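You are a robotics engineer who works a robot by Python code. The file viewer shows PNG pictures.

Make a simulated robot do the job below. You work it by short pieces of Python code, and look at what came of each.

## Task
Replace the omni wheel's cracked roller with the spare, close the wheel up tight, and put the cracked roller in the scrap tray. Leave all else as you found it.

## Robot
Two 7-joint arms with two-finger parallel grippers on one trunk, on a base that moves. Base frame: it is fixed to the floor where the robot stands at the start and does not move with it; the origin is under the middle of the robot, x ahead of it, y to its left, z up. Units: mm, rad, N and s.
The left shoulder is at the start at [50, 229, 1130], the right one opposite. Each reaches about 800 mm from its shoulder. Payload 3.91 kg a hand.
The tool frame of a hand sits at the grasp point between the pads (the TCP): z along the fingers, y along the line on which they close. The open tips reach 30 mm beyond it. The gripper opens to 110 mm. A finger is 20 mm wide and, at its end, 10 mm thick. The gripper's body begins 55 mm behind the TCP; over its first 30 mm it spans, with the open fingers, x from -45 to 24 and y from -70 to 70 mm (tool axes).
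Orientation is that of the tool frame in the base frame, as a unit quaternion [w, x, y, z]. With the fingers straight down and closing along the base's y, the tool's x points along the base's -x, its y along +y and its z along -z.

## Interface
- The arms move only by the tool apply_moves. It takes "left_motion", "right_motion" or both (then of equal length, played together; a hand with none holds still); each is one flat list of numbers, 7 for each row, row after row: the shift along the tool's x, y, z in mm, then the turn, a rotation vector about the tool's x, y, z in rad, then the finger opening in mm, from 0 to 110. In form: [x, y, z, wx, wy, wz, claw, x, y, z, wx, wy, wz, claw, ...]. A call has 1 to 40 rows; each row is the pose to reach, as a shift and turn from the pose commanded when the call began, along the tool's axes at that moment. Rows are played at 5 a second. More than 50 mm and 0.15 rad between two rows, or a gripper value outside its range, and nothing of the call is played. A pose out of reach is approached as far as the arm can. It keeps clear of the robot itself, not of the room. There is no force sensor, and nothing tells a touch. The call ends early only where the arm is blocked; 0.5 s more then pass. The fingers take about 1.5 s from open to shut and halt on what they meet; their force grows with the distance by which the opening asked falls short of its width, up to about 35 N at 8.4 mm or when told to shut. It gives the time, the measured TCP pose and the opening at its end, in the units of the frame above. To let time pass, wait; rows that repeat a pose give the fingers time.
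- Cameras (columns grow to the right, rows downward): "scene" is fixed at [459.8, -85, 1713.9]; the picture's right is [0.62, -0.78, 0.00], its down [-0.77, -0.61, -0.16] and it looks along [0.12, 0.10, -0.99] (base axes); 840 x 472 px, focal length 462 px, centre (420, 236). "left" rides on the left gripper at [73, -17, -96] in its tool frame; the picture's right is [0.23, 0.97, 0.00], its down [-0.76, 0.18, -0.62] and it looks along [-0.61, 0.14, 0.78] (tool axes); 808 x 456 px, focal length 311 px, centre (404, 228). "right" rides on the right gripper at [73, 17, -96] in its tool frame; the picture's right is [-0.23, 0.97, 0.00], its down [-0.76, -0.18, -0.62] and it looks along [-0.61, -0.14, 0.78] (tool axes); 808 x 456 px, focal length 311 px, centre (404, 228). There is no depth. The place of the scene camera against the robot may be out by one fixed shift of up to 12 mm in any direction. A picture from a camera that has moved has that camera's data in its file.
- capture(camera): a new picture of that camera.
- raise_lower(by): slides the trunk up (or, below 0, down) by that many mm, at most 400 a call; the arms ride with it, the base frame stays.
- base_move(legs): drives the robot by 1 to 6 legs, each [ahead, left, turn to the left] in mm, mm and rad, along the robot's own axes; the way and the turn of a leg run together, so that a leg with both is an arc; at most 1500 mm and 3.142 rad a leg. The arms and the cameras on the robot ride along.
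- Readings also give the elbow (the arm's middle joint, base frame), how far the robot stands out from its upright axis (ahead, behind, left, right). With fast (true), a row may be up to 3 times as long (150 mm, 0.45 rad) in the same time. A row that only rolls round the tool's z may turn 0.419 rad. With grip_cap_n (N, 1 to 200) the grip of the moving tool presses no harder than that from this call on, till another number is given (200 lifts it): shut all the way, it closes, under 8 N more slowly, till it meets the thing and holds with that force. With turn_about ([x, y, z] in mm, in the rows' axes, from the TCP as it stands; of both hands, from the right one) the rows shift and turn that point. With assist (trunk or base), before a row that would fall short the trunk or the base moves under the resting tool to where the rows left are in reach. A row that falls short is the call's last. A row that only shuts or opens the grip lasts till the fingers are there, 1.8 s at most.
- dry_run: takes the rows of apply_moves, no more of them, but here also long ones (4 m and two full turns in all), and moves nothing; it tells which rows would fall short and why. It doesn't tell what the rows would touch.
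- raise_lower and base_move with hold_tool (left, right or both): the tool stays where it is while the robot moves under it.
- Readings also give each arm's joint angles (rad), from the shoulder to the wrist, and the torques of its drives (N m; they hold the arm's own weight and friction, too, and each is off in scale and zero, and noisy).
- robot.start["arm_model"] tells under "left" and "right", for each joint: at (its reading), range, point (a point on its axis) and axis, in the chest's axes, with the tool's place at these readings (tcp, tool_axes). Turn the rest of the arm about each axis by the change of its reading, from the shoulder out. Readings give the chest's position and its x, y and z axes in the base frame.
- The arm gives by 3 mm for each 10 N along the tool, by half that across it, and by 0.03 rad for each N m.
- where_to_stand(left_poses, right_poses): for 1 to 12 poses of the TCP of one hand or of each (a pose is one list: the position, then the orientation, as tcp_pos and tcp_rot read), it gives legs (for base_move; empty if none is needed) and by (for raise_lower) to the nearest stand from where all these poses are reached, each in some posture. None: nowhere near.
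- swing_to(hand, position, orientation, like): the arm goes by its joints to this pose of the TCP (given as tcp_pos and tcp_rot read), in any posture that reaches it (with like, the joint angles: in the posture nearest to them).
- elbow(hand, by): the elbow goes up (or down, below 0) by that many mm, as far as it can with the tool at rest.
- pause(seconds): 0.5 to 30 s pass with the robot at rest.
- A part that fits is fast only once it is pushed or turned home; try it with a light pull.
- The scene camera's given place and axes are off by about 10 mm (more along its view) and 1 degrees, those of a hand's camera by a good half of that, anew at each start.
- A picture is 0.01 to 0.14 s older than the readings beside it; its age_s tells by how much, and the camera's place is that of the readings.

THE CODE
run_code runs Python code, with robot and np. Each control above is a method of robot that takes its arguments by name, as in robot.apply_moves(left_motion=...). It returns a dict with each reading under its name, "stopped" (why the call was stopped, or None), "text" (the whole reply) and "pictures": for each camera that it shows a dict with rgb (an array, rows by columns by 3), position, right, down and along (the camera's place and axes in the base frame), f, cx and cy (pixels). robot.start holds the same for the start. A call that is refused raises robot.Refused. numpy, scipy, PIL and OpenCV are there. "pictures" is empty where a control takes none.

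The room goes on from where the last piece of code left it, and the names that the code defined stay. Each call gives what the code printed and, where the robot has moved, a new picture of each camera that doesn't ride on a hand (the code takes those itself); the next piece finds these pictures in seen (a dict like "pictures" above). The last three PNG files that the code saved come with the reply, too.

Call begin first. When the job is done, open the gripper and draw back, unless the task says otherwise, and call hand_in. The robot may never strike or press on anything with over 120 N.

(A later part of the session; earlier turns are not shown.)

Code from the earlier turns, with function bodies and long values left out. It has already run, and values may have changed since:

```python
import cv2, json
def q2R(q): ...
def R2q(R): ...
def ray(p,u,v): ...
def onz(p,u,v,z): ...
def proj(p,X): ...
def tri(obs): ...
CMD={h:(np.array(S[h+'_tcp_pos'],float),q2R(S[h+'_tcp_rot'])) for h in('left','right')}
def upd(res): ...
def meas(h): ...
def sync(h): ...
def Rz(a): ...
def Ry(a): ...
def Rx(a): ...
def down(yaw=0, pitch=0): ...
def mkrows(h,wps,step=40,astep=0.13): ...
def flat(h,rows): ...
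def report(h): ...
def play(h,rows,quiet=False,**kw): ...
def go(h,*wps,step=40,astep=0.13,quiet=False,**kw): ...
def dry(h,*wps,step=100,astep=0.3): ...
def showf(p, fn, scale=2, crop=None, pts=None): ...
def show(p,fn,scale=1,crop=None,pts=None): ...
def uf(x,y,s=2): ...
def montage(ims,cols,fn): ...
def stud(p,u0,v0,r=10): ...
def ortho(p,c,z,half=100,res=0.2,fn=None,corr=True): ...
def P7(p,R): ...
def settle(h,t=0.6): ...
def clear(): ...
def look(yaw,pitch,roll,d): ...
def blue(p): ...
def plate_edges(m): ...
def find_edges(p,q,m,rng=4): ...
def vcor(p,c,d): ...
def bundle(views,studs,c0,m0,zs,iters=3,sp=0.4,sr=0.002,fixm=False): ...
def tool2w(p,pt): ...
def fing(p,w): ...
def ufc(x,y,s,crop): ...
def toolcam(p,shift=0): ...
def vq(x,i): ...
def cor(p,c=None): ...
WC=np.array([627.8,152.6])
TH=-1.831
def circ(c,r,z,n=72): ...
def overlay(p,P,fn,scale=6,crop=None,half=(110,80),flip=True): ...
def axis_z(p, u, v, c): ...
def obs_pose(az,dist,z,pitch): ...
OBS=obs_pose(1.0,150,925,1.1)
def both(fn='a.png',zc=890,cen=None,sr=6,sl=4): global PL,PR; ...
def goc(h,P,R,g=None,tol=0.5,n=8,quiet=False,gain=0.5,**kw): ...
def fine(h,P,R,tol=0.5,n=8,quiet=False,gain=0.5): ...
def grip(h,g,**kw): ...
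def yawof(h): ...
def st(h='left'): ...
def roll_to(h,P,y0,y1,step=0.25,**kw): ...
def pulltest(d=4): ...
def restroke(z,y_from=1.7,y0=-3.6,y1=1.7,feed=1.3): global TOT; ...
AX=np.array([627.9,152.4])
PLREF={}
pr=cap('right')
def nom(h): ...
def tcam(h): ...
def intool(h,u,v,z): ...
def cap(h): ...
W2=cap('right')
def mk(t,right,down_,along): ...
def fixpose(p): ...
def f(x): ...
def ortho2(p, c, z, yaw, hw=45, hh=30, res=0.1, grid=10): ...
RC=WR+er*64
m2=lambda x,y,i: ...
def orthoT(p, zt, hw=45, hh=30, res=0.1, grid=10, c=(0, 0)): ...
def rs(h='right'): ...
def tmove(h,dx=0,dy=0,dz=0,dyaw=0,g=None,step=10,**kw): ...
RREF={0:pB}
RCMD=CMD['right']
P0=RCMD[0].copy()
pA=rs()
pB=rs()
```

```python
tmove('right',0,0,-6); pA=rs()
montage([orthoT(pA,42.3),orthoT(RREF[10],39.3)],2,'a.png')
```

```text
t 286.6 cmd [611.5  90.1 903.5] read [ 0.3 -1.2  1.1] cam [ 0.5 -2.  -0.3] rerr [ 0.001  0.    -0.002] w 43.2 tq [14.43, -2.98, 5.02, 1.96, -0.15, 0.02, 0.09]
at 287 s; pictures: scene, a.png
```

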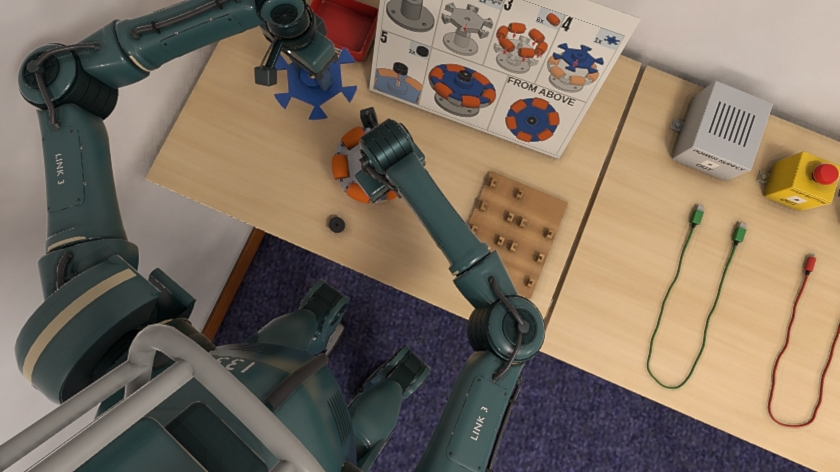

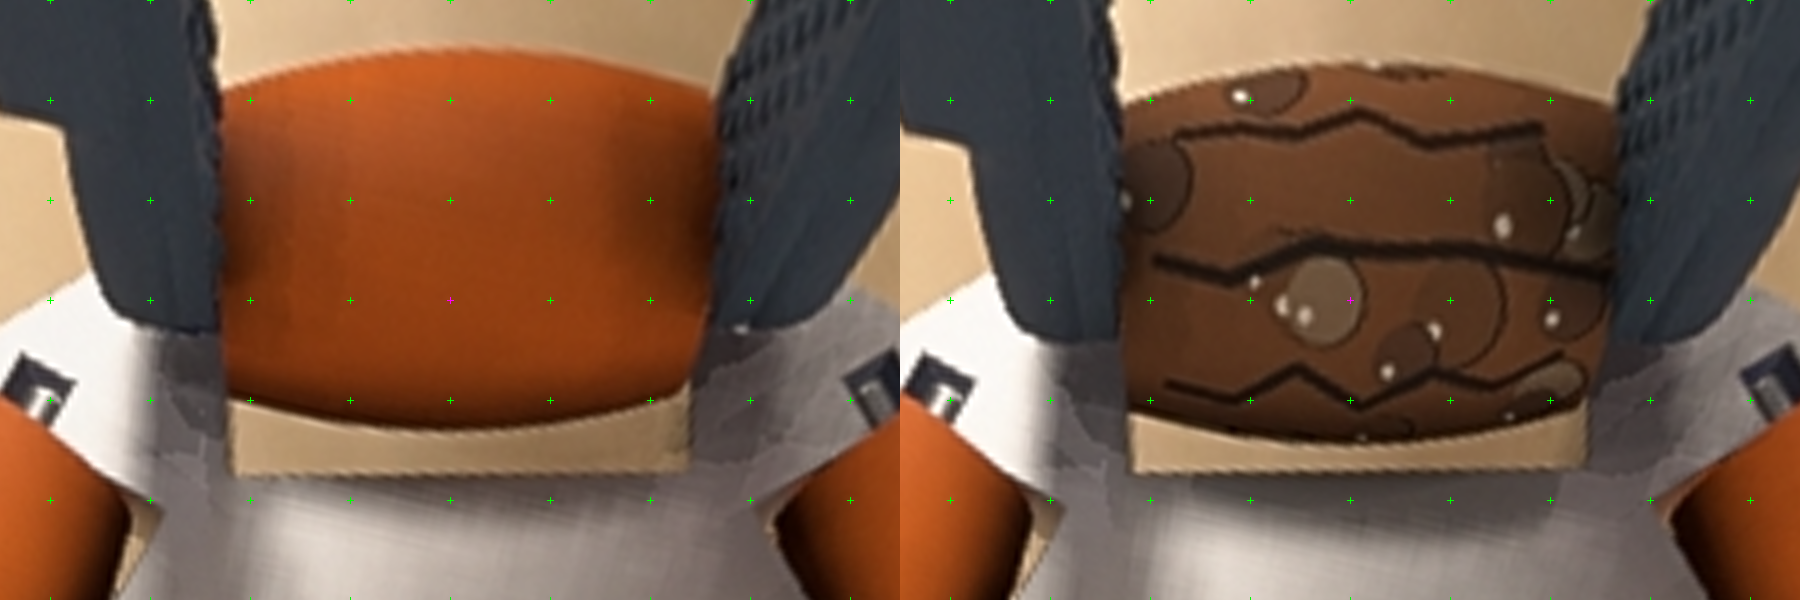

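```python
ps=[]
for dz in(3.5,3,3,3):
    tmove('right',0,0,dz); p=rs(); ps.append(p)
    if (meas('right')[0][2]+p['tp'][2])/2-CMD['right'][0][2]>2.8: break
montage([orthoT(p,p['cmd'][0][2]-861.2) for p in ps]+[orthoT(RREF[4],33.3),orthoT(RREF[0],29.3)],2,'a.png')
```

```text
t 287.1 cmd [611.5  90.1 900. ] read [ 0.9 -2.   1.6] cam [ 1.2 -0.3 -0.7] rerr [ 0.003 -0.001 -0.   ] w 43.2 tq [14.34, -2.48, 4.63, 2.35, -0.16, 0.03, 0.11]
t 287.8 cmd [611.5  90.1 897. ] read [ 0.5 -0.4  3.3] cam [-0.1 -0.7  3.5] rerr [ 0.003 -0.004 -0.003] w 43.2 tq [11.26, -2.12, 3.35, 2.17, 0.04, 0.17, 0.08]
at 288 s; pictures: scene, a.png
```

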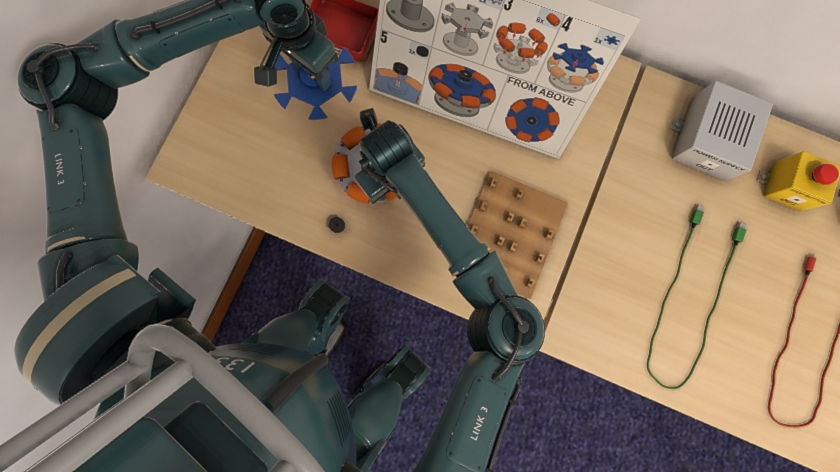

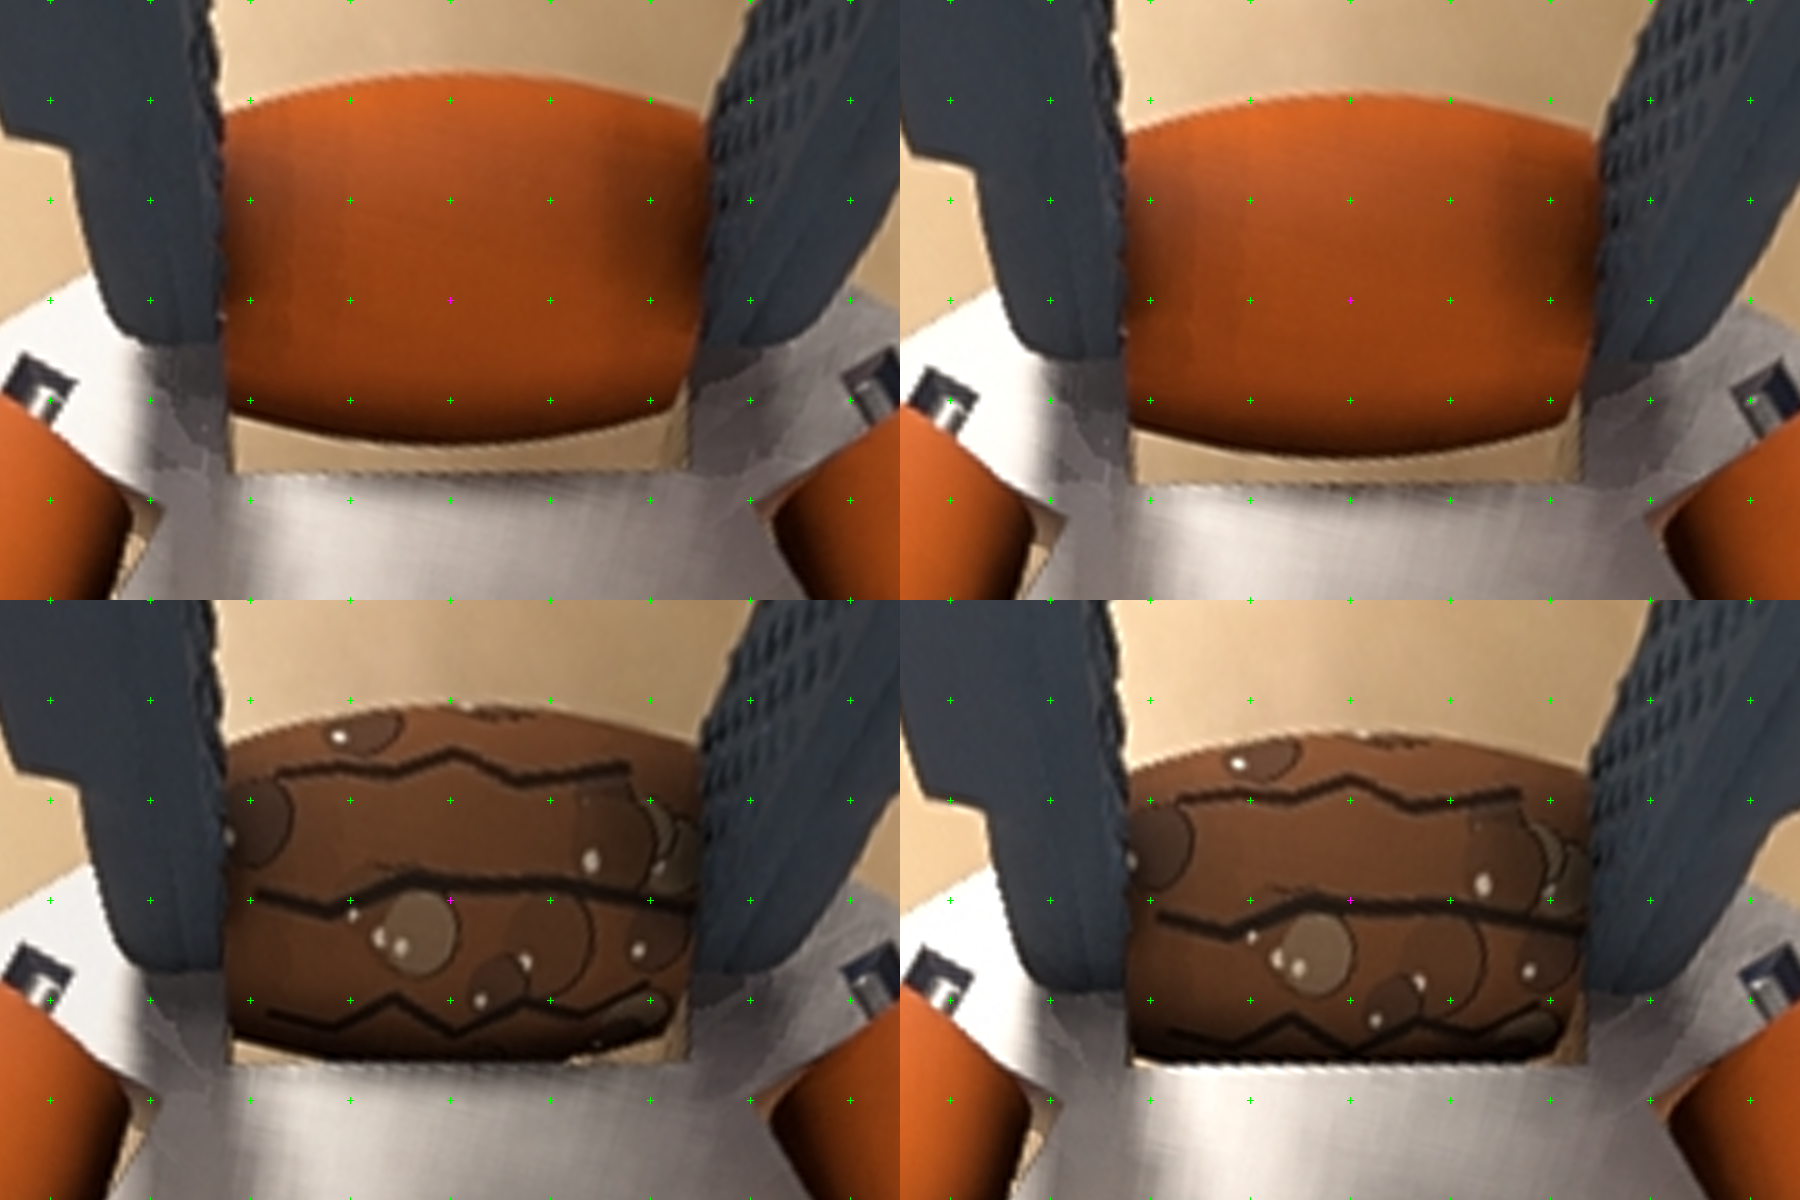

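```python
tmove('right',0.6,-0.6,-5); pA=rs()
tmove('right',0,0,3.5); pB=rs()
tmove('right',0,0,2); pC=rs()
montage([orthoT(p,p['cmd'][0][2]-861.2) for p in (pA,pB,pC)],2,'a.png')
```

```text
t 288.3 cmd [611.1  90.9 902. ] read [-0.  -0.5  0.1] cam [-0.1 -1.  -1.1] rerr [-0.001  0.001 -0.002] w 43.2 tq [14.79, -2.91, 5.36, 1.97, 0.0, 0.11, 0.08]
t 288.8 cmd [611.1  90.9 898.5] read [1.  0.4 3.7] cam [-0.2  0.3  0.2] rerr [ 0.003 -0.    -0.002] w 43.2 tq [13.41, -2.75, 4.86, 1.8, -0.04, 0.2, 0.08]
t 289.3 cmd [611.1  90.9 896.5] read [-0.6  0.7  0.9] cam [-0.4  0.4 -1.1] rerr [ 0.003 -0.    -0.003] w 43.2 tq [13.76, -2.26, 4.86, 2.3, -0.17, 0.22, 0.05]
at 289 s; pictures: scene, a.png
```

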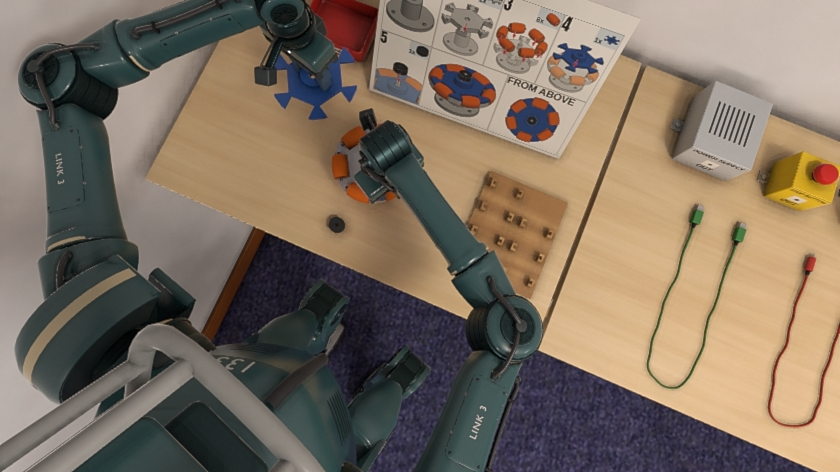

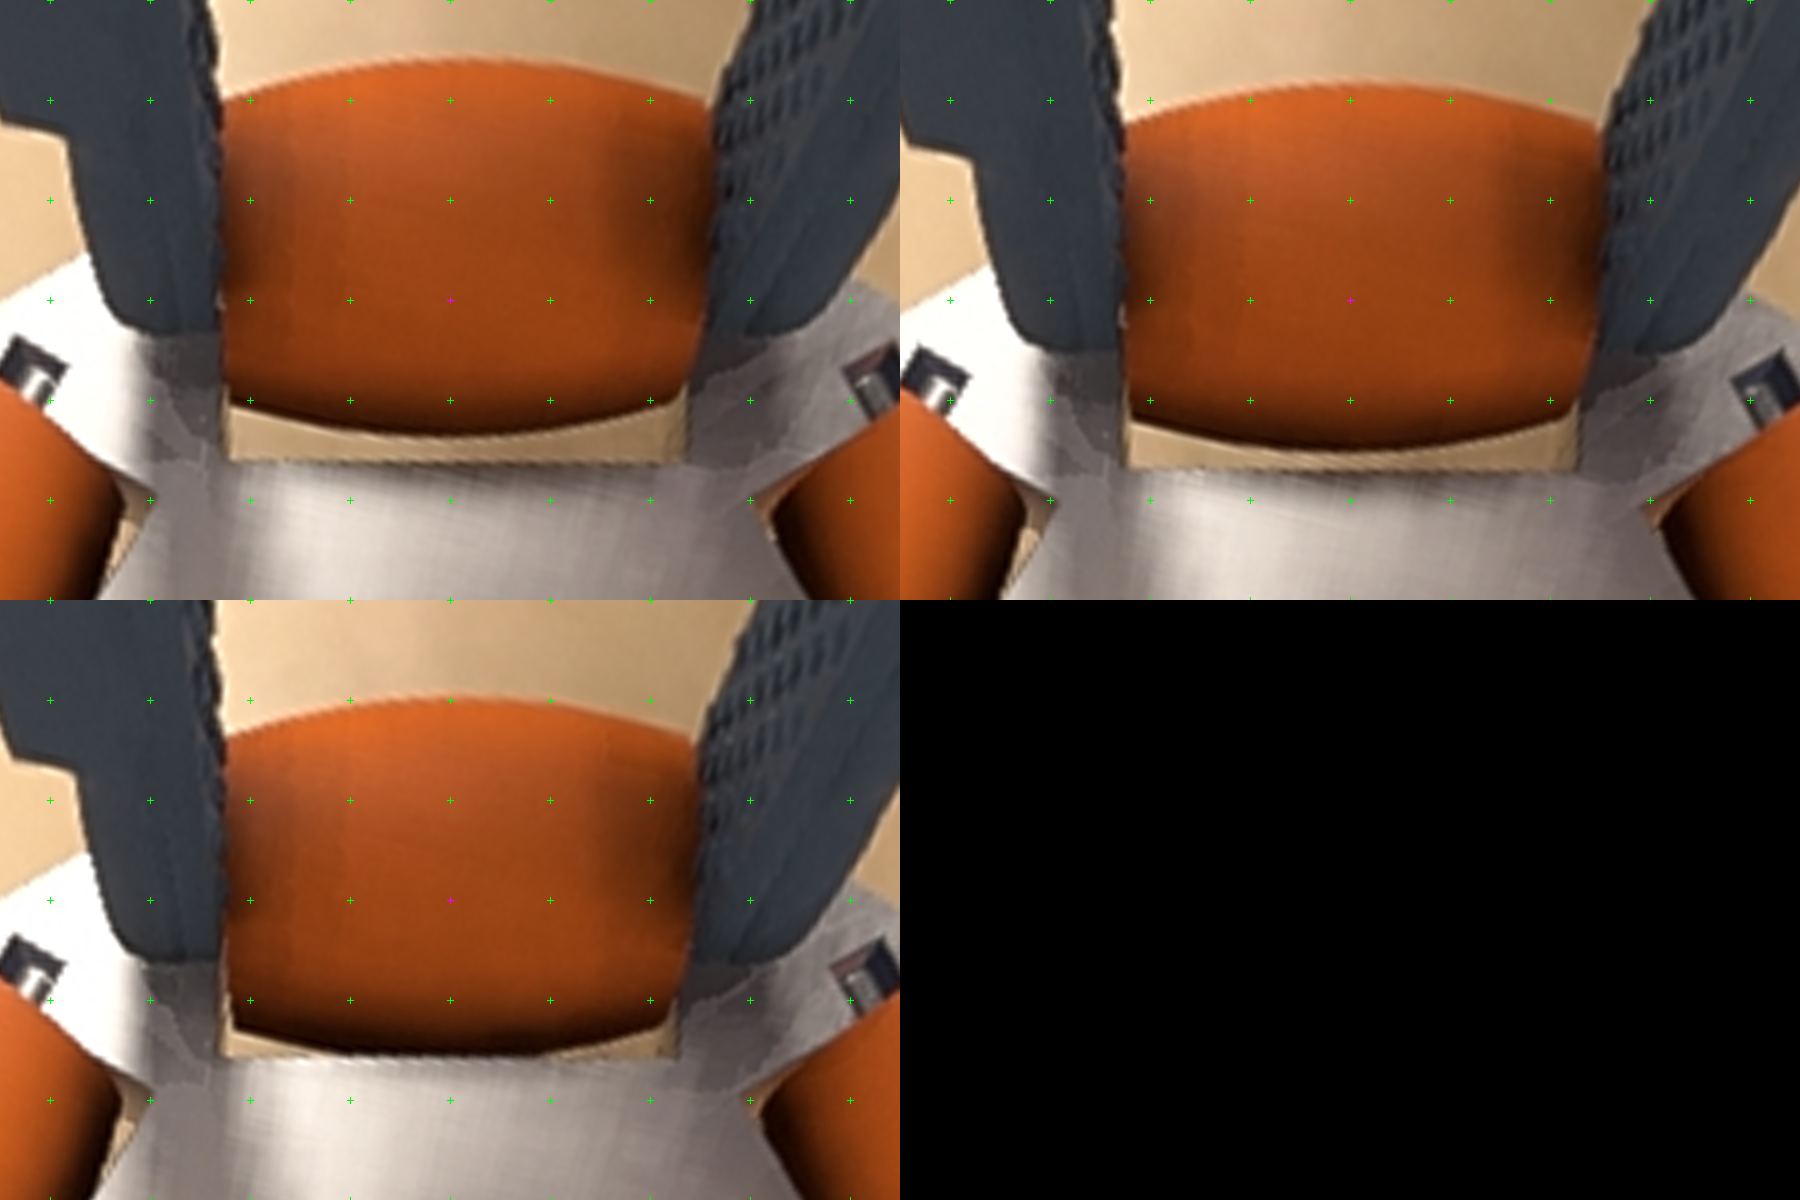

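```python
ps=[]
for dz in(2.5,2,1.5):
    tmove('right',0,0,dz); p=rs(); ps.append(p)
    if (meas('right')[0][2]+p['tp'][2])/2-CMD['right'][0][2]>2.8: break
montage([orthoT(p,29.3) for p in ps]+[orthoT(RREF[0],29.3)],2,'a.png')
```

```text
t 289.8 cmd [611.1  90.9 894. ] read [-0.2  1.3  0.7] cam [-0.6 -0.5  0.1] rerr [ 0.002  0.002 -0.002] w 43.2 tq [14.18, -3.17, 4.9, 2.25, -0.18, 0.15, 0.09]
t 290.3 cmd [611.1  90.9 892. ] read [-0.2  1.   2.5] cam [ 0.  -1.2  2.7] rerr [ 0.004  0.001 -0.   ] w 43.2 tq [11.82, -1.38, 3.33, 1.6, -0.21, 0.37, 0.09]
t 290.9 cmd [611.1  90.9 890.5] read [-0.1 -0.3  3.4] cam [0.1 0.2 2.9] rerr [ 0.009 -0.003 -0.002] w 43.2 tq [11.11, -1.11, 2.55, 1.36, -0.18, 0.55, 0.1]
at 291 s; pictures: scene, a.png
```

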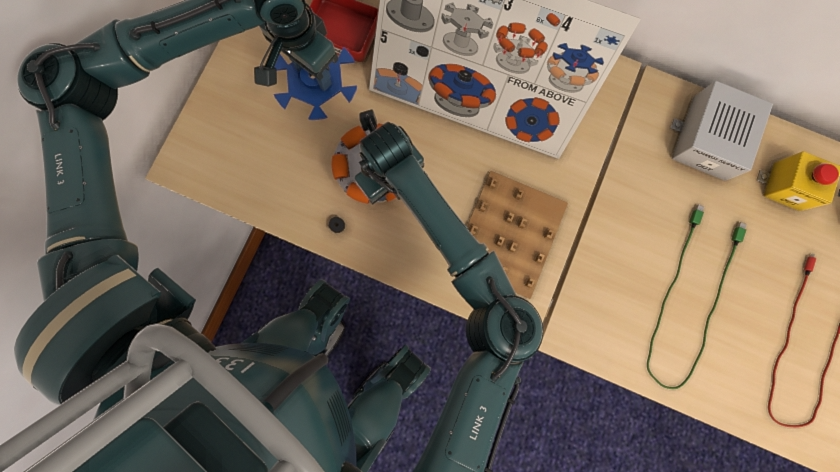

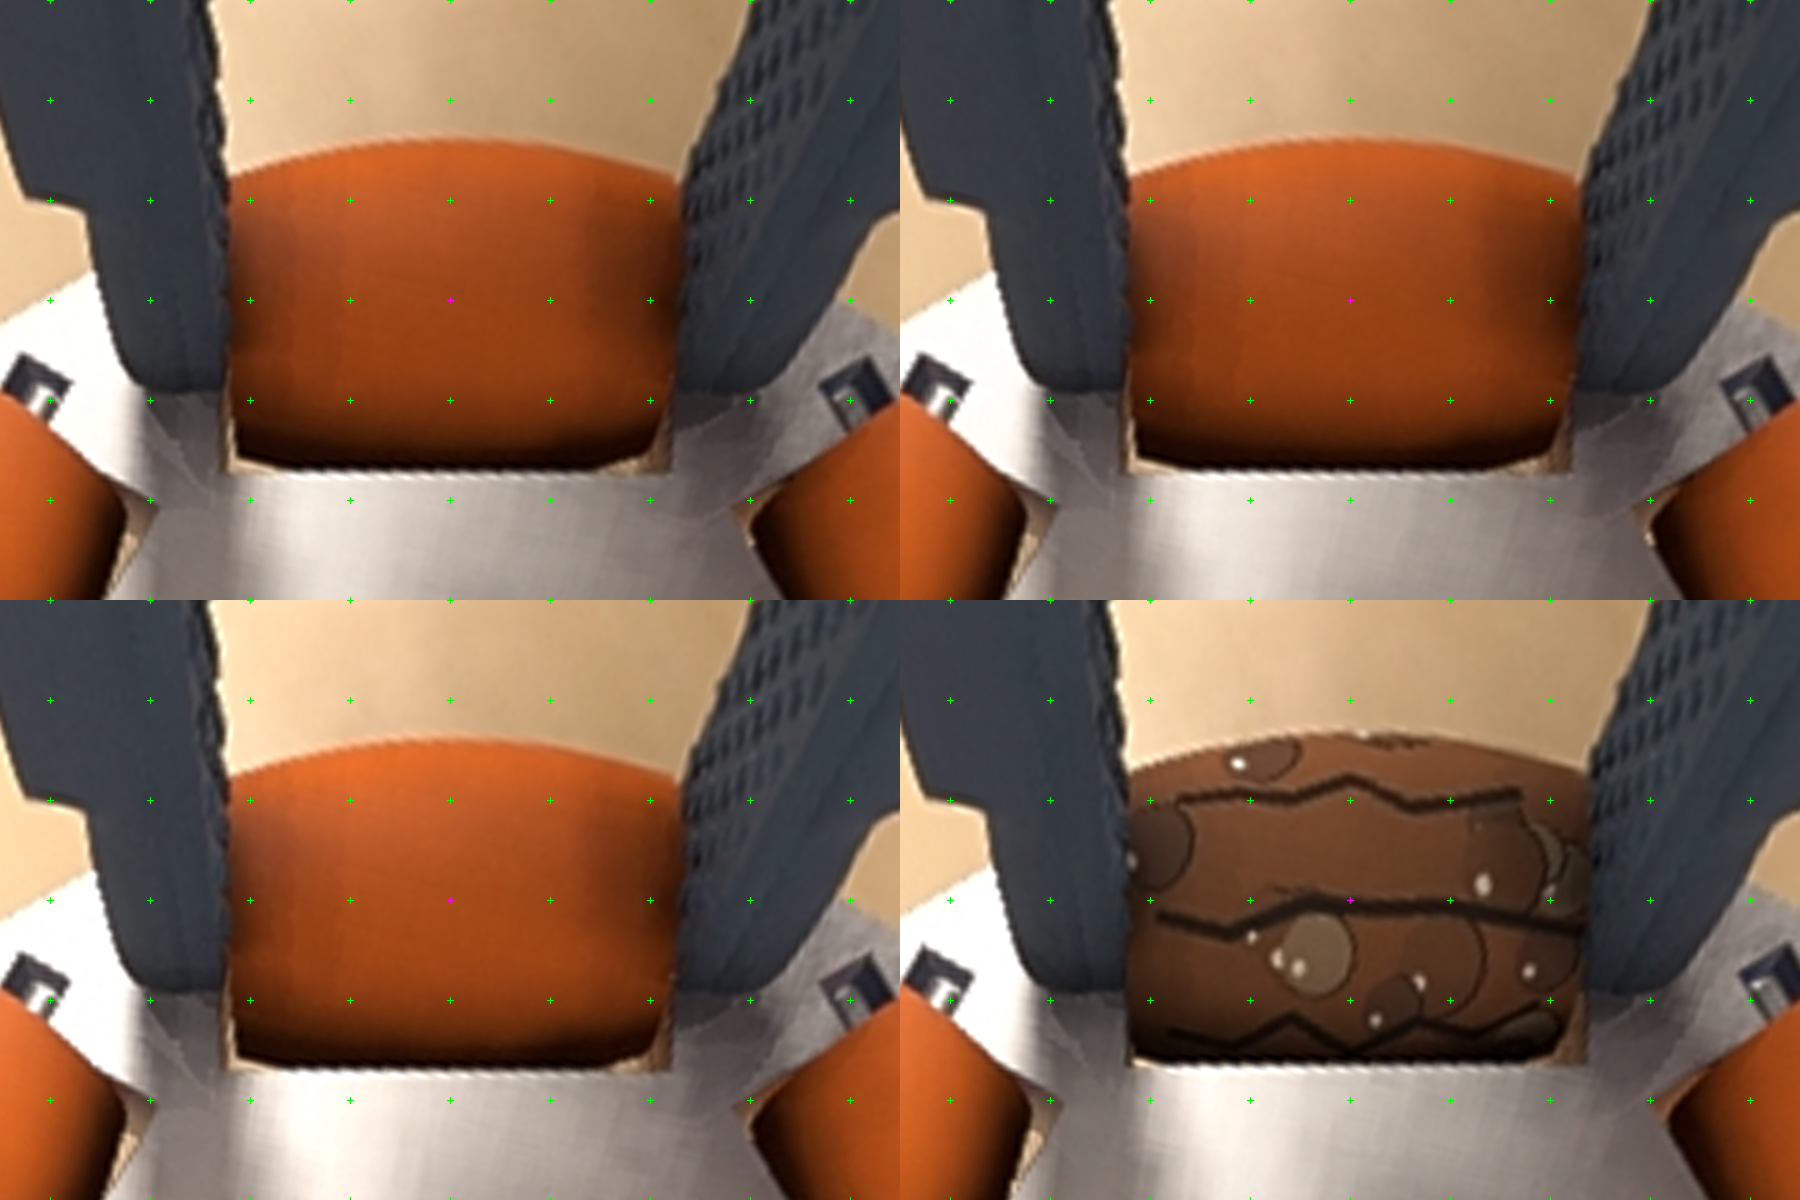

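```python
tmove('right',0,0,-2.5)
go('right',(None,None,47),(None,None,52),(None,None,58),(None,None,58),quiet=True); settle('right',0.5); pF=rs()
tmove('right',0,0,-20); pG=rs()
go('right',([*RC,950],down(TH),110),step=20,quiet=True); settle('right'); W3=cap('right')
montage([orthoT(pF,32),orthoT(pG,52),ortho2(W3,RC,861.4,TH),ortho2(W2,RC,861.4,TH)],2,'a.png')
showf(W3,'b.png',5,(270,0,570,230))
```

```text
t 293.1 cmd [611.1  90.9 893. ] read [-0.6 -0.2  1.4] cam [ 1.4 -1.6  0.5] rerr [-0.003 -0.     0.   ] w 57.4 tq [14.02, -2.86, 4.94, 2.05, -0.09, 0.03, 0.1]
t 294.0 cmd [611.1  90.9 913. ] read [ 1.2 -0.4 -0.5] cam [ 0.1 -0.9 -0.3] rerr [-0.003  0.    -0.003] w 57.4 tq [14.51, -2.85, 5.2, 1.75, -0.01, 0.08, 0.09]
at 295 s; pictures: scene, a.png, b.png
```

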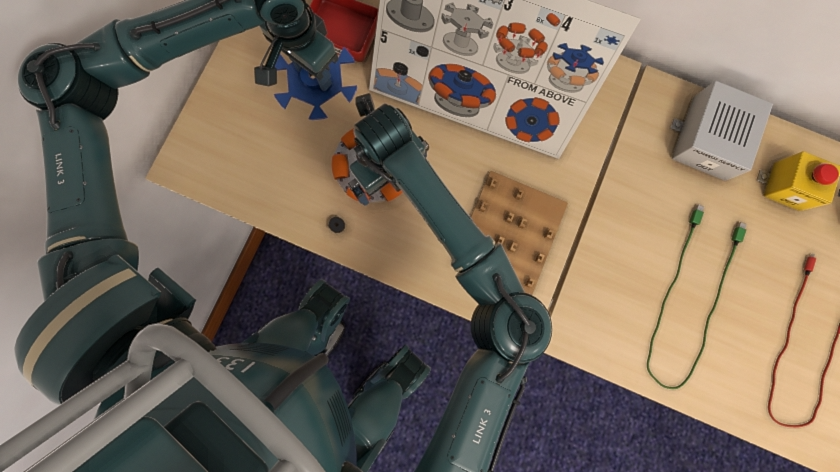

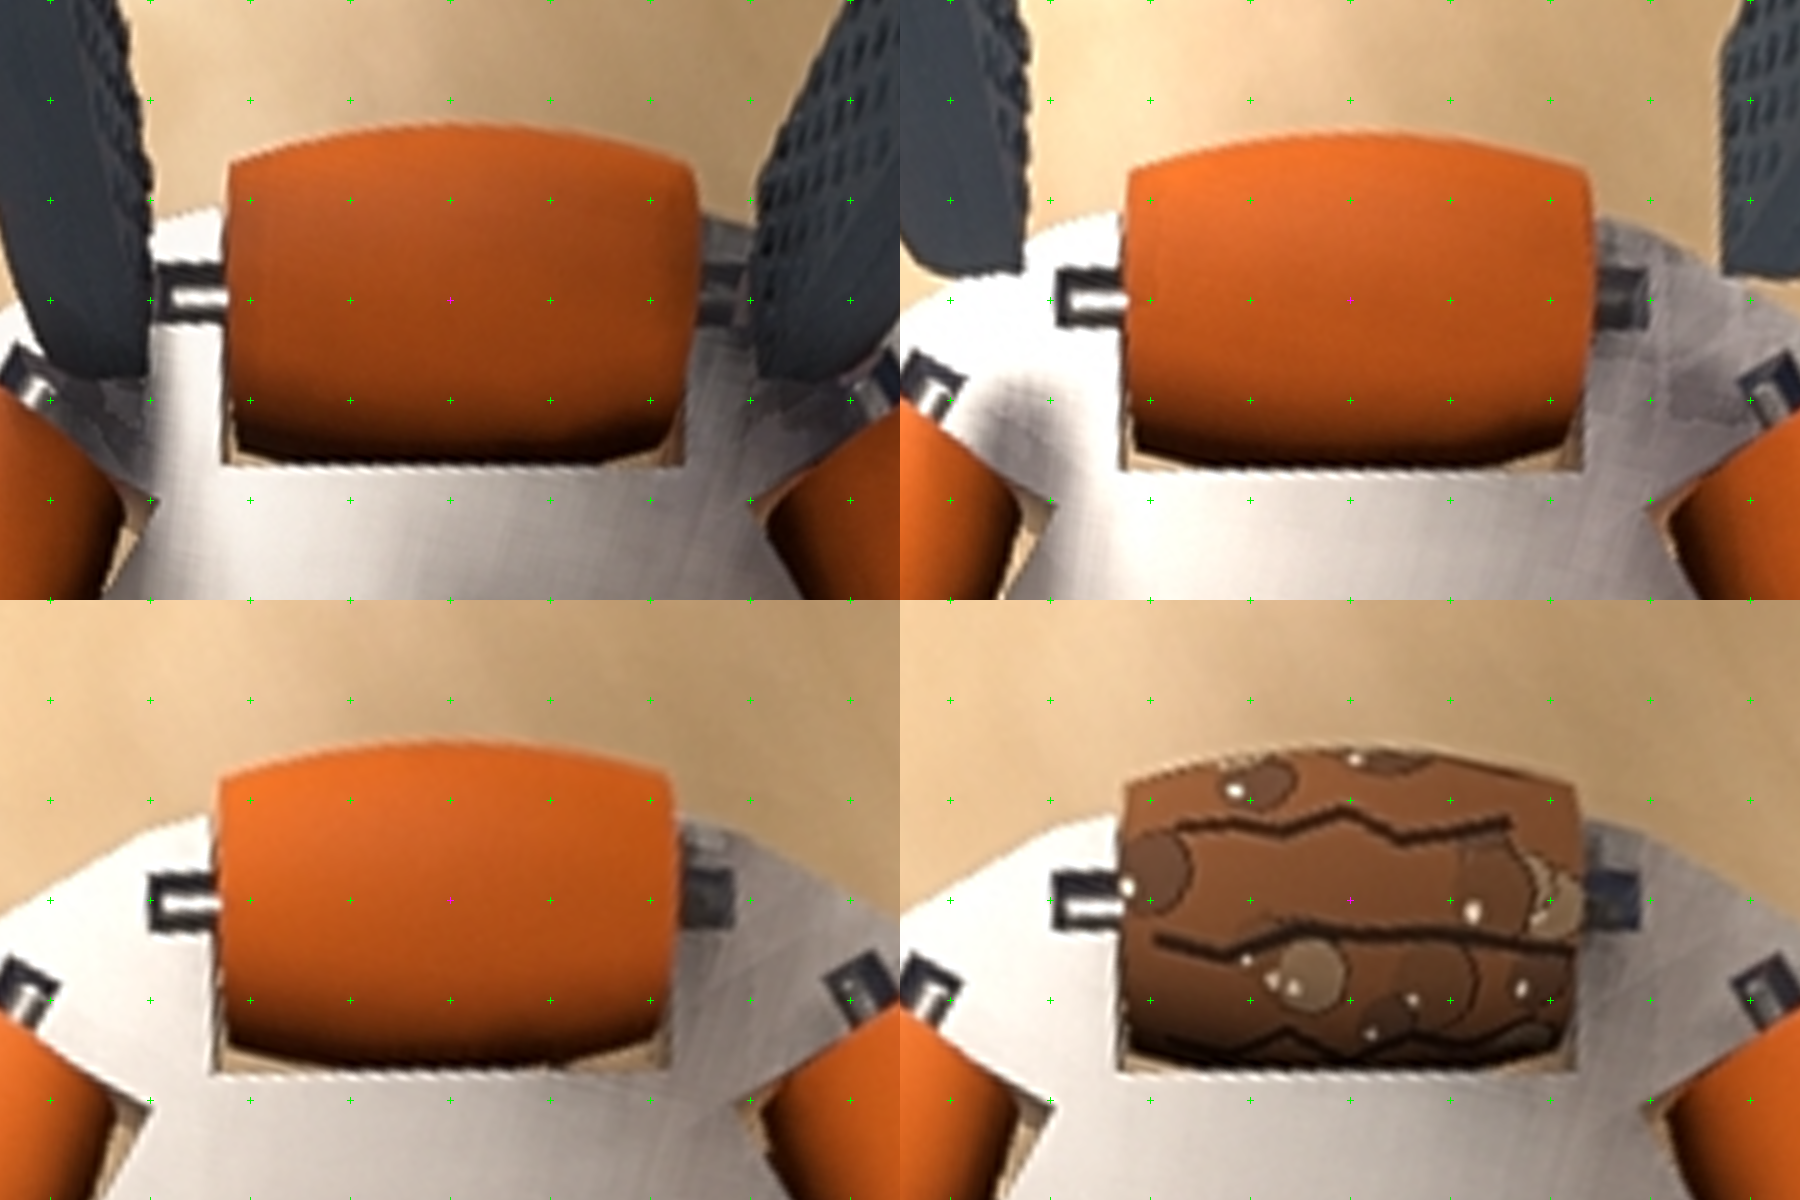

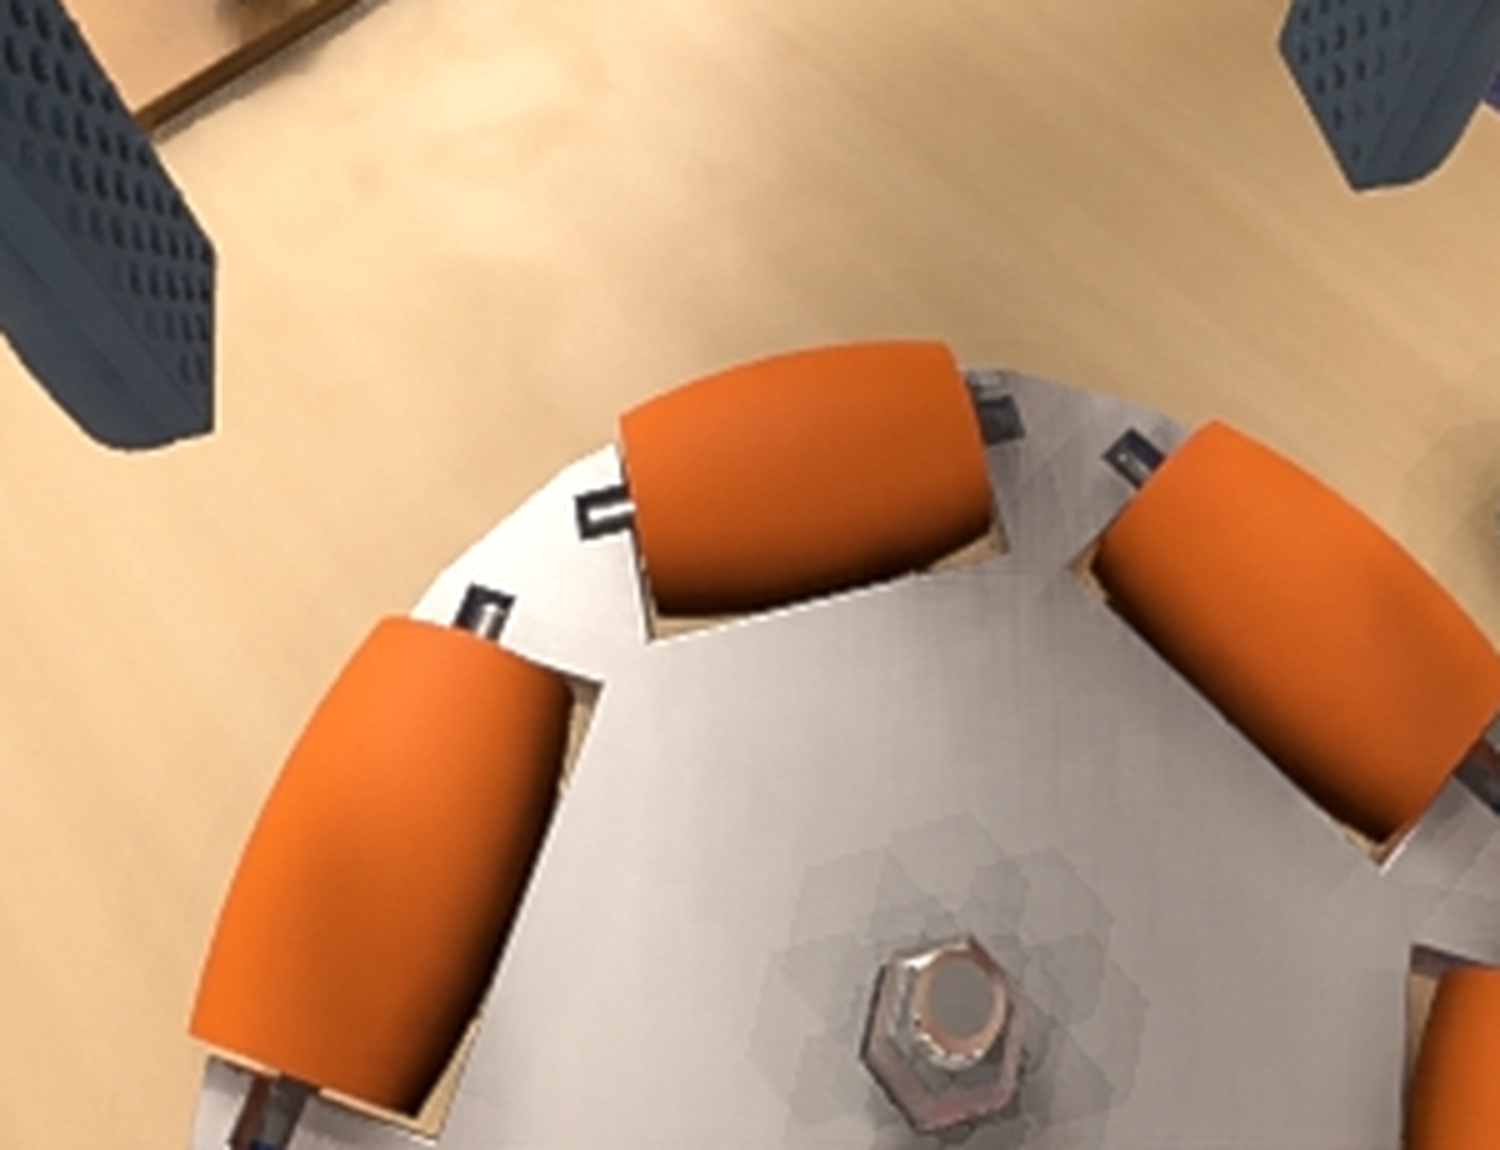

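```python
go('right',([580,50,975],down(-0.3,0.2)),([550,20,970],down(0.6,0.6)),OBS,astep=0.14); settle('right')
pr2=cap('right')
def cropat(p,c,s_=7,w=900,h=700):
    u,v=proj(cor(p),c); M=np.array([[-1/s_,0,u-.5+w/2/s_],[0,-1/s_,v-.5+h/2/s_]])
    return cv2.warpAffine(p['rgb'],M,(w,h),flags=cv2.INTER_CUBIC|cv2.WARP_INVERSE_MAP)
montage([cropat(p,np.r_[RC,860]) for p in (pr2,pr)],2,'a.png')
showf(pr2,'b.png',6,(310,20,520,190))
```

```text
right t 301.3 pos [546.6  25.8 924.9] err [-0.2 -0.6 -0.1] rerr [ 0.002  0.    -0.001] w 109.9 q [0.909, 0.602, -1.424, 2.231, -2.848, 0.801, -2.34]
at 302 s; pictures: scene, a.png, b.png
```

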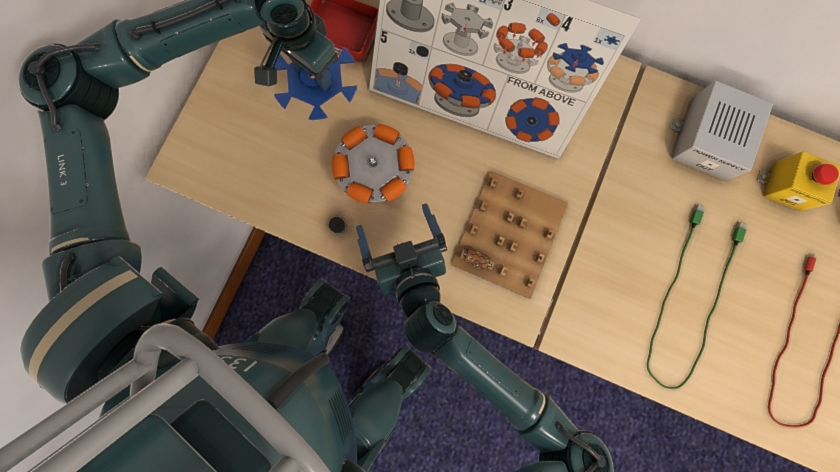

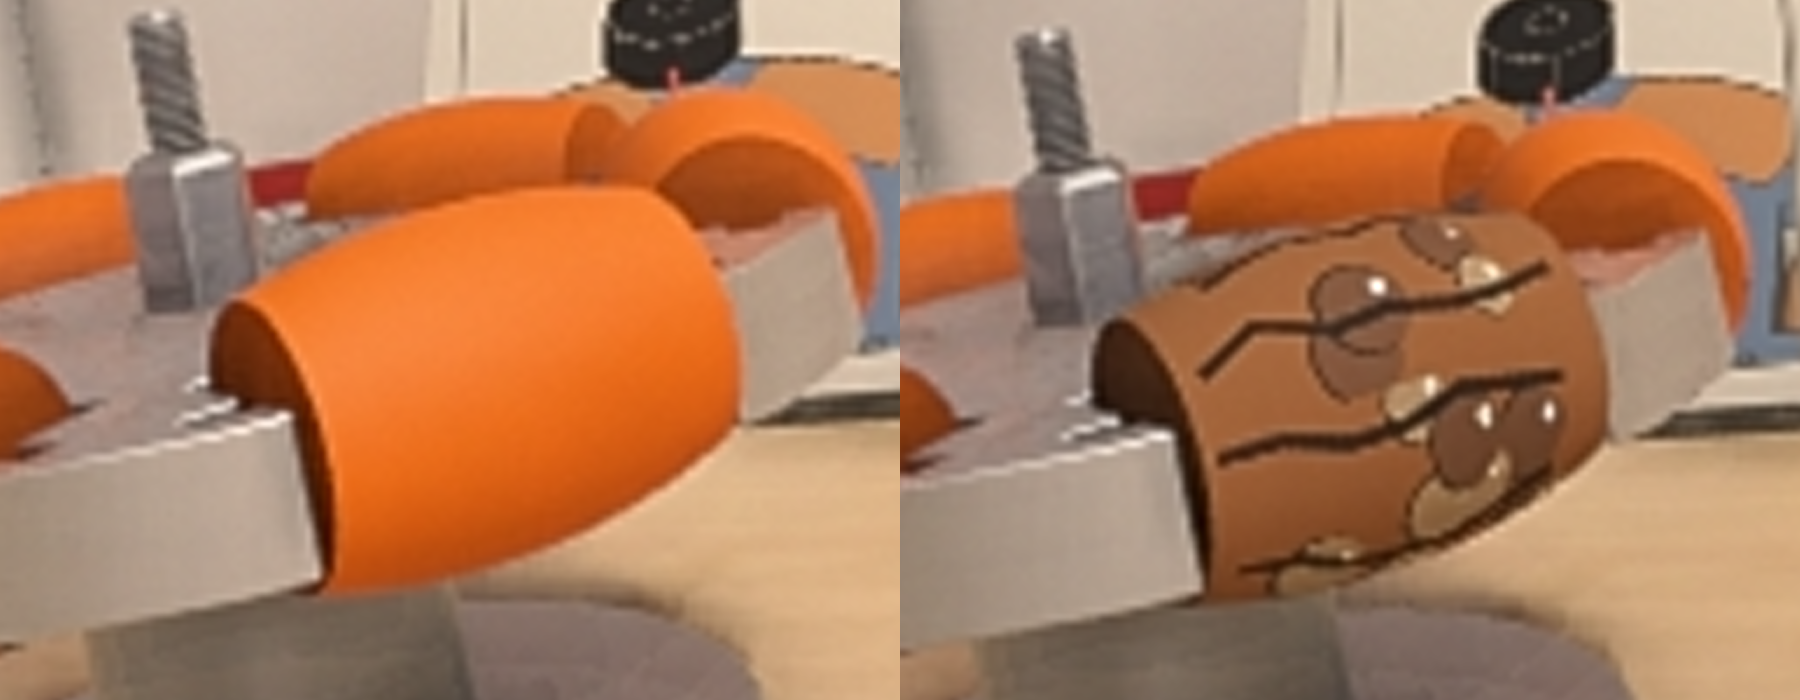

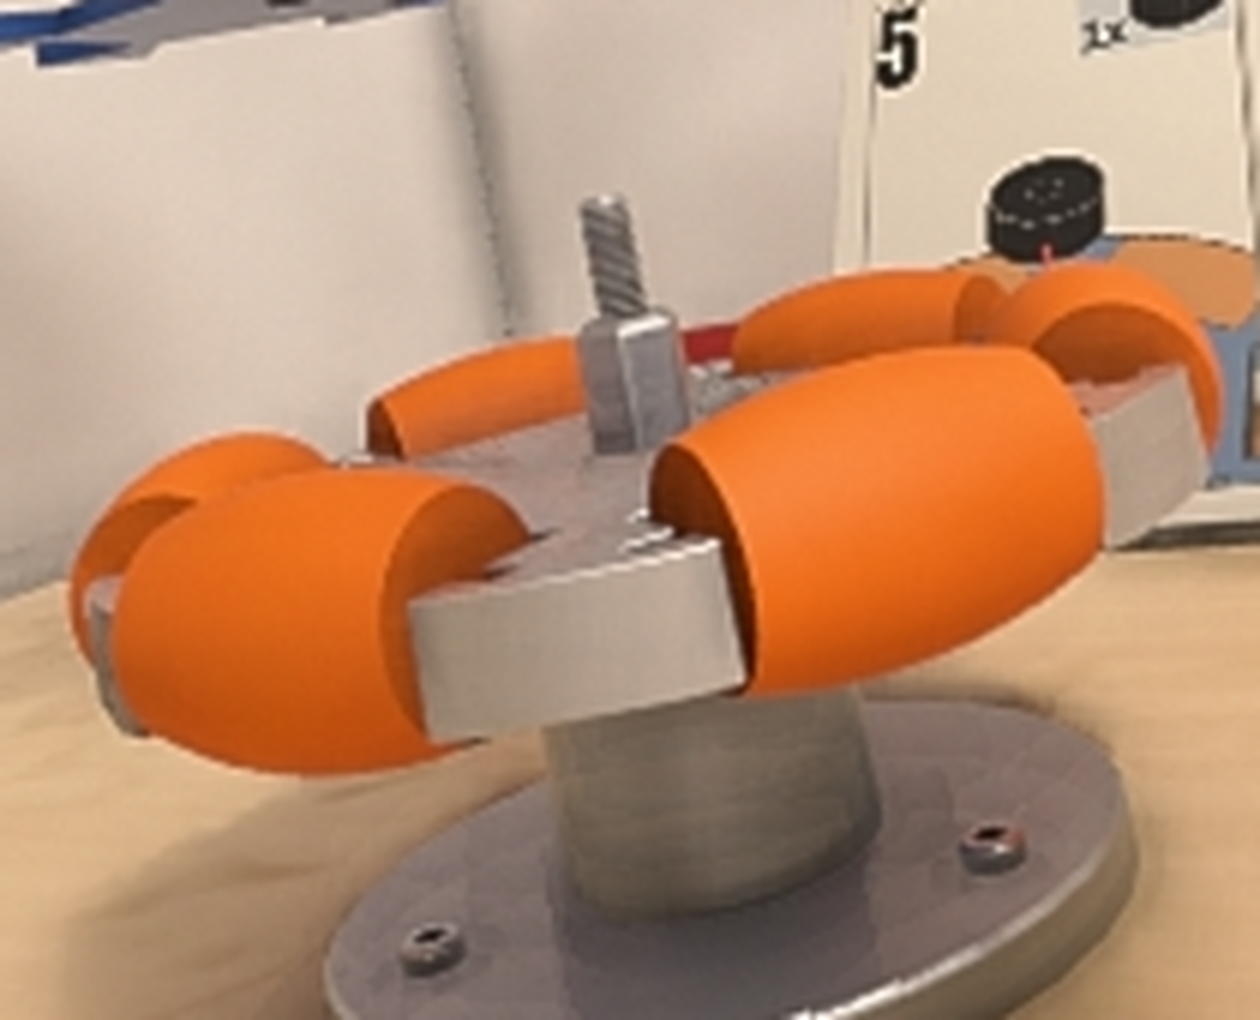

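```python
for k in PLREF:
    for p in PLREF[k]: fixpose(p)
print({k:(v[0]['tp']-np.r_[AX,899+k]).round(1) for k,v in PLREF.items()})
go('left',([655,240,985],down(0,0)),([*AX,975],),step=20,quiet=True)
go('left',([*AX,955],),([*AX,941],),(None,),step=10,quiet=True); pA=rs('left'); pB=cap('right')
def oT(p,zt): return orthoT(p,zt,hw=90,hh=60,res=0.2,c=(15,0))
montage([oT(pA,941-862.4),oT(PLREF[40][0],939-862.4),cropat(pB,np.r_[WC,895],6,900,600),cropat(PLREF[40][1],np.r_[WC,895],6,900,600)],2,'a.png')
```

```text
{0: array([1.1, 0.7, 1.8]), 3: array([1.3, 0.4, 0.3]), 8: array([ 1.4, -0.1,  0.6]), 16: array([ 1.4, -0. , -0.2]), 24: array([ 1.1, -0.6,  0.2]), 32: array([ 1.9, -1.6, -0.3]), 40: array([ 1.6, -3.1, -0.2])}
t 305.3 cmd [627.9 152.4 941. ] read [ 0.   1.1 -0.9] cam [0.  0.3 0.5] rerr [-0.003 -0.001  0.001] w 44.7 tq [13.59, 1.78, 9.22, 0.85, -0.03, -0.03, 0.06]
at 305 s; pictures: scene, a.png
```

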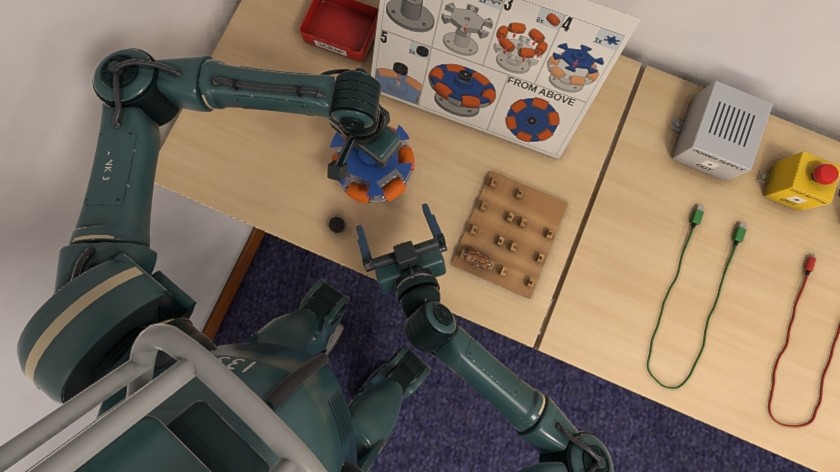

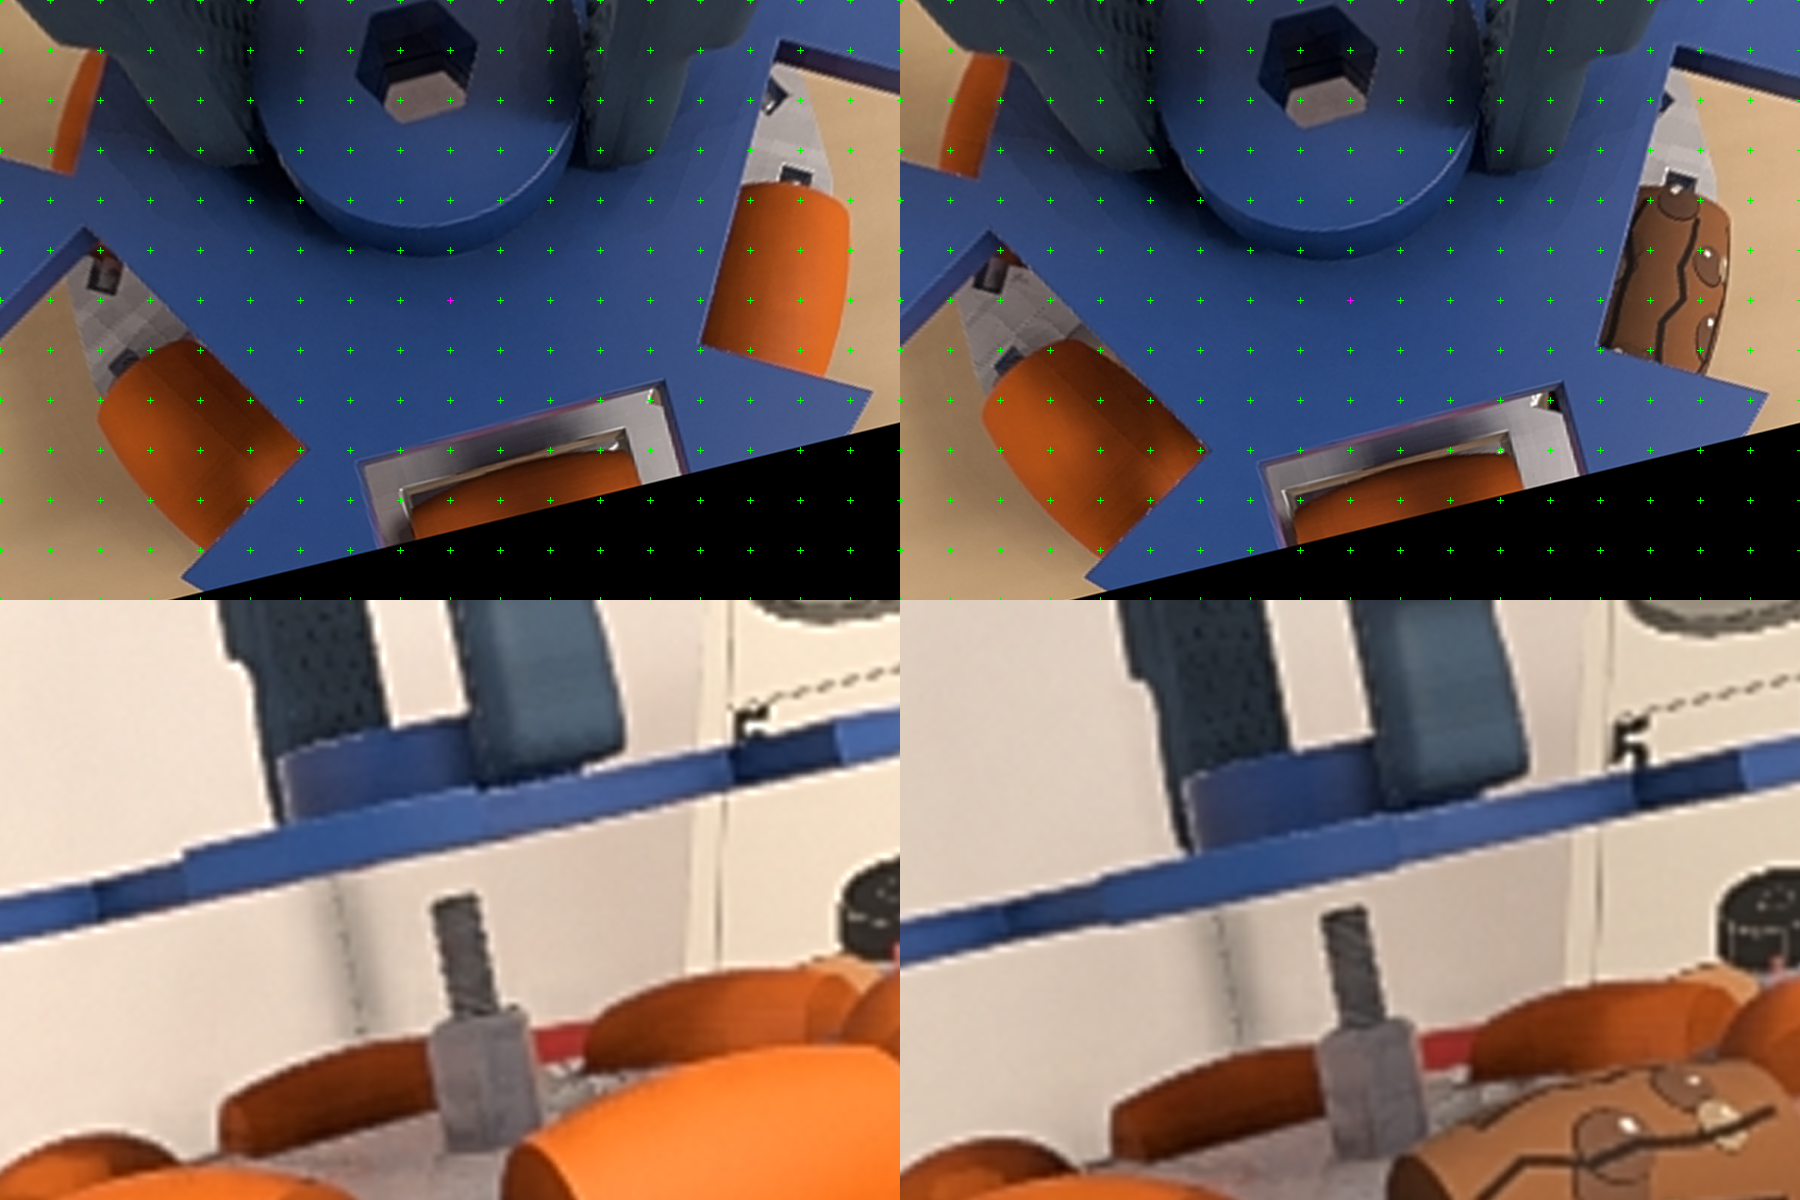

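```python
def oN(p,zt): return orthoT(p,zt,hw=45,hh=20,res=0.1,c=(47,-12),grid=5)
montage([oN(pA,941.3-862.4),oN(pA,31.6),oN(PLREF[16][0],915-862.4),oN(PLREF[8][0],907.5-862.4),oN(PLREF[3][0],902.3-862.4),oN(PLREF[0][0],31.6)],2,'a.png')
```

```text
at 305 s; pictures: a.png
```

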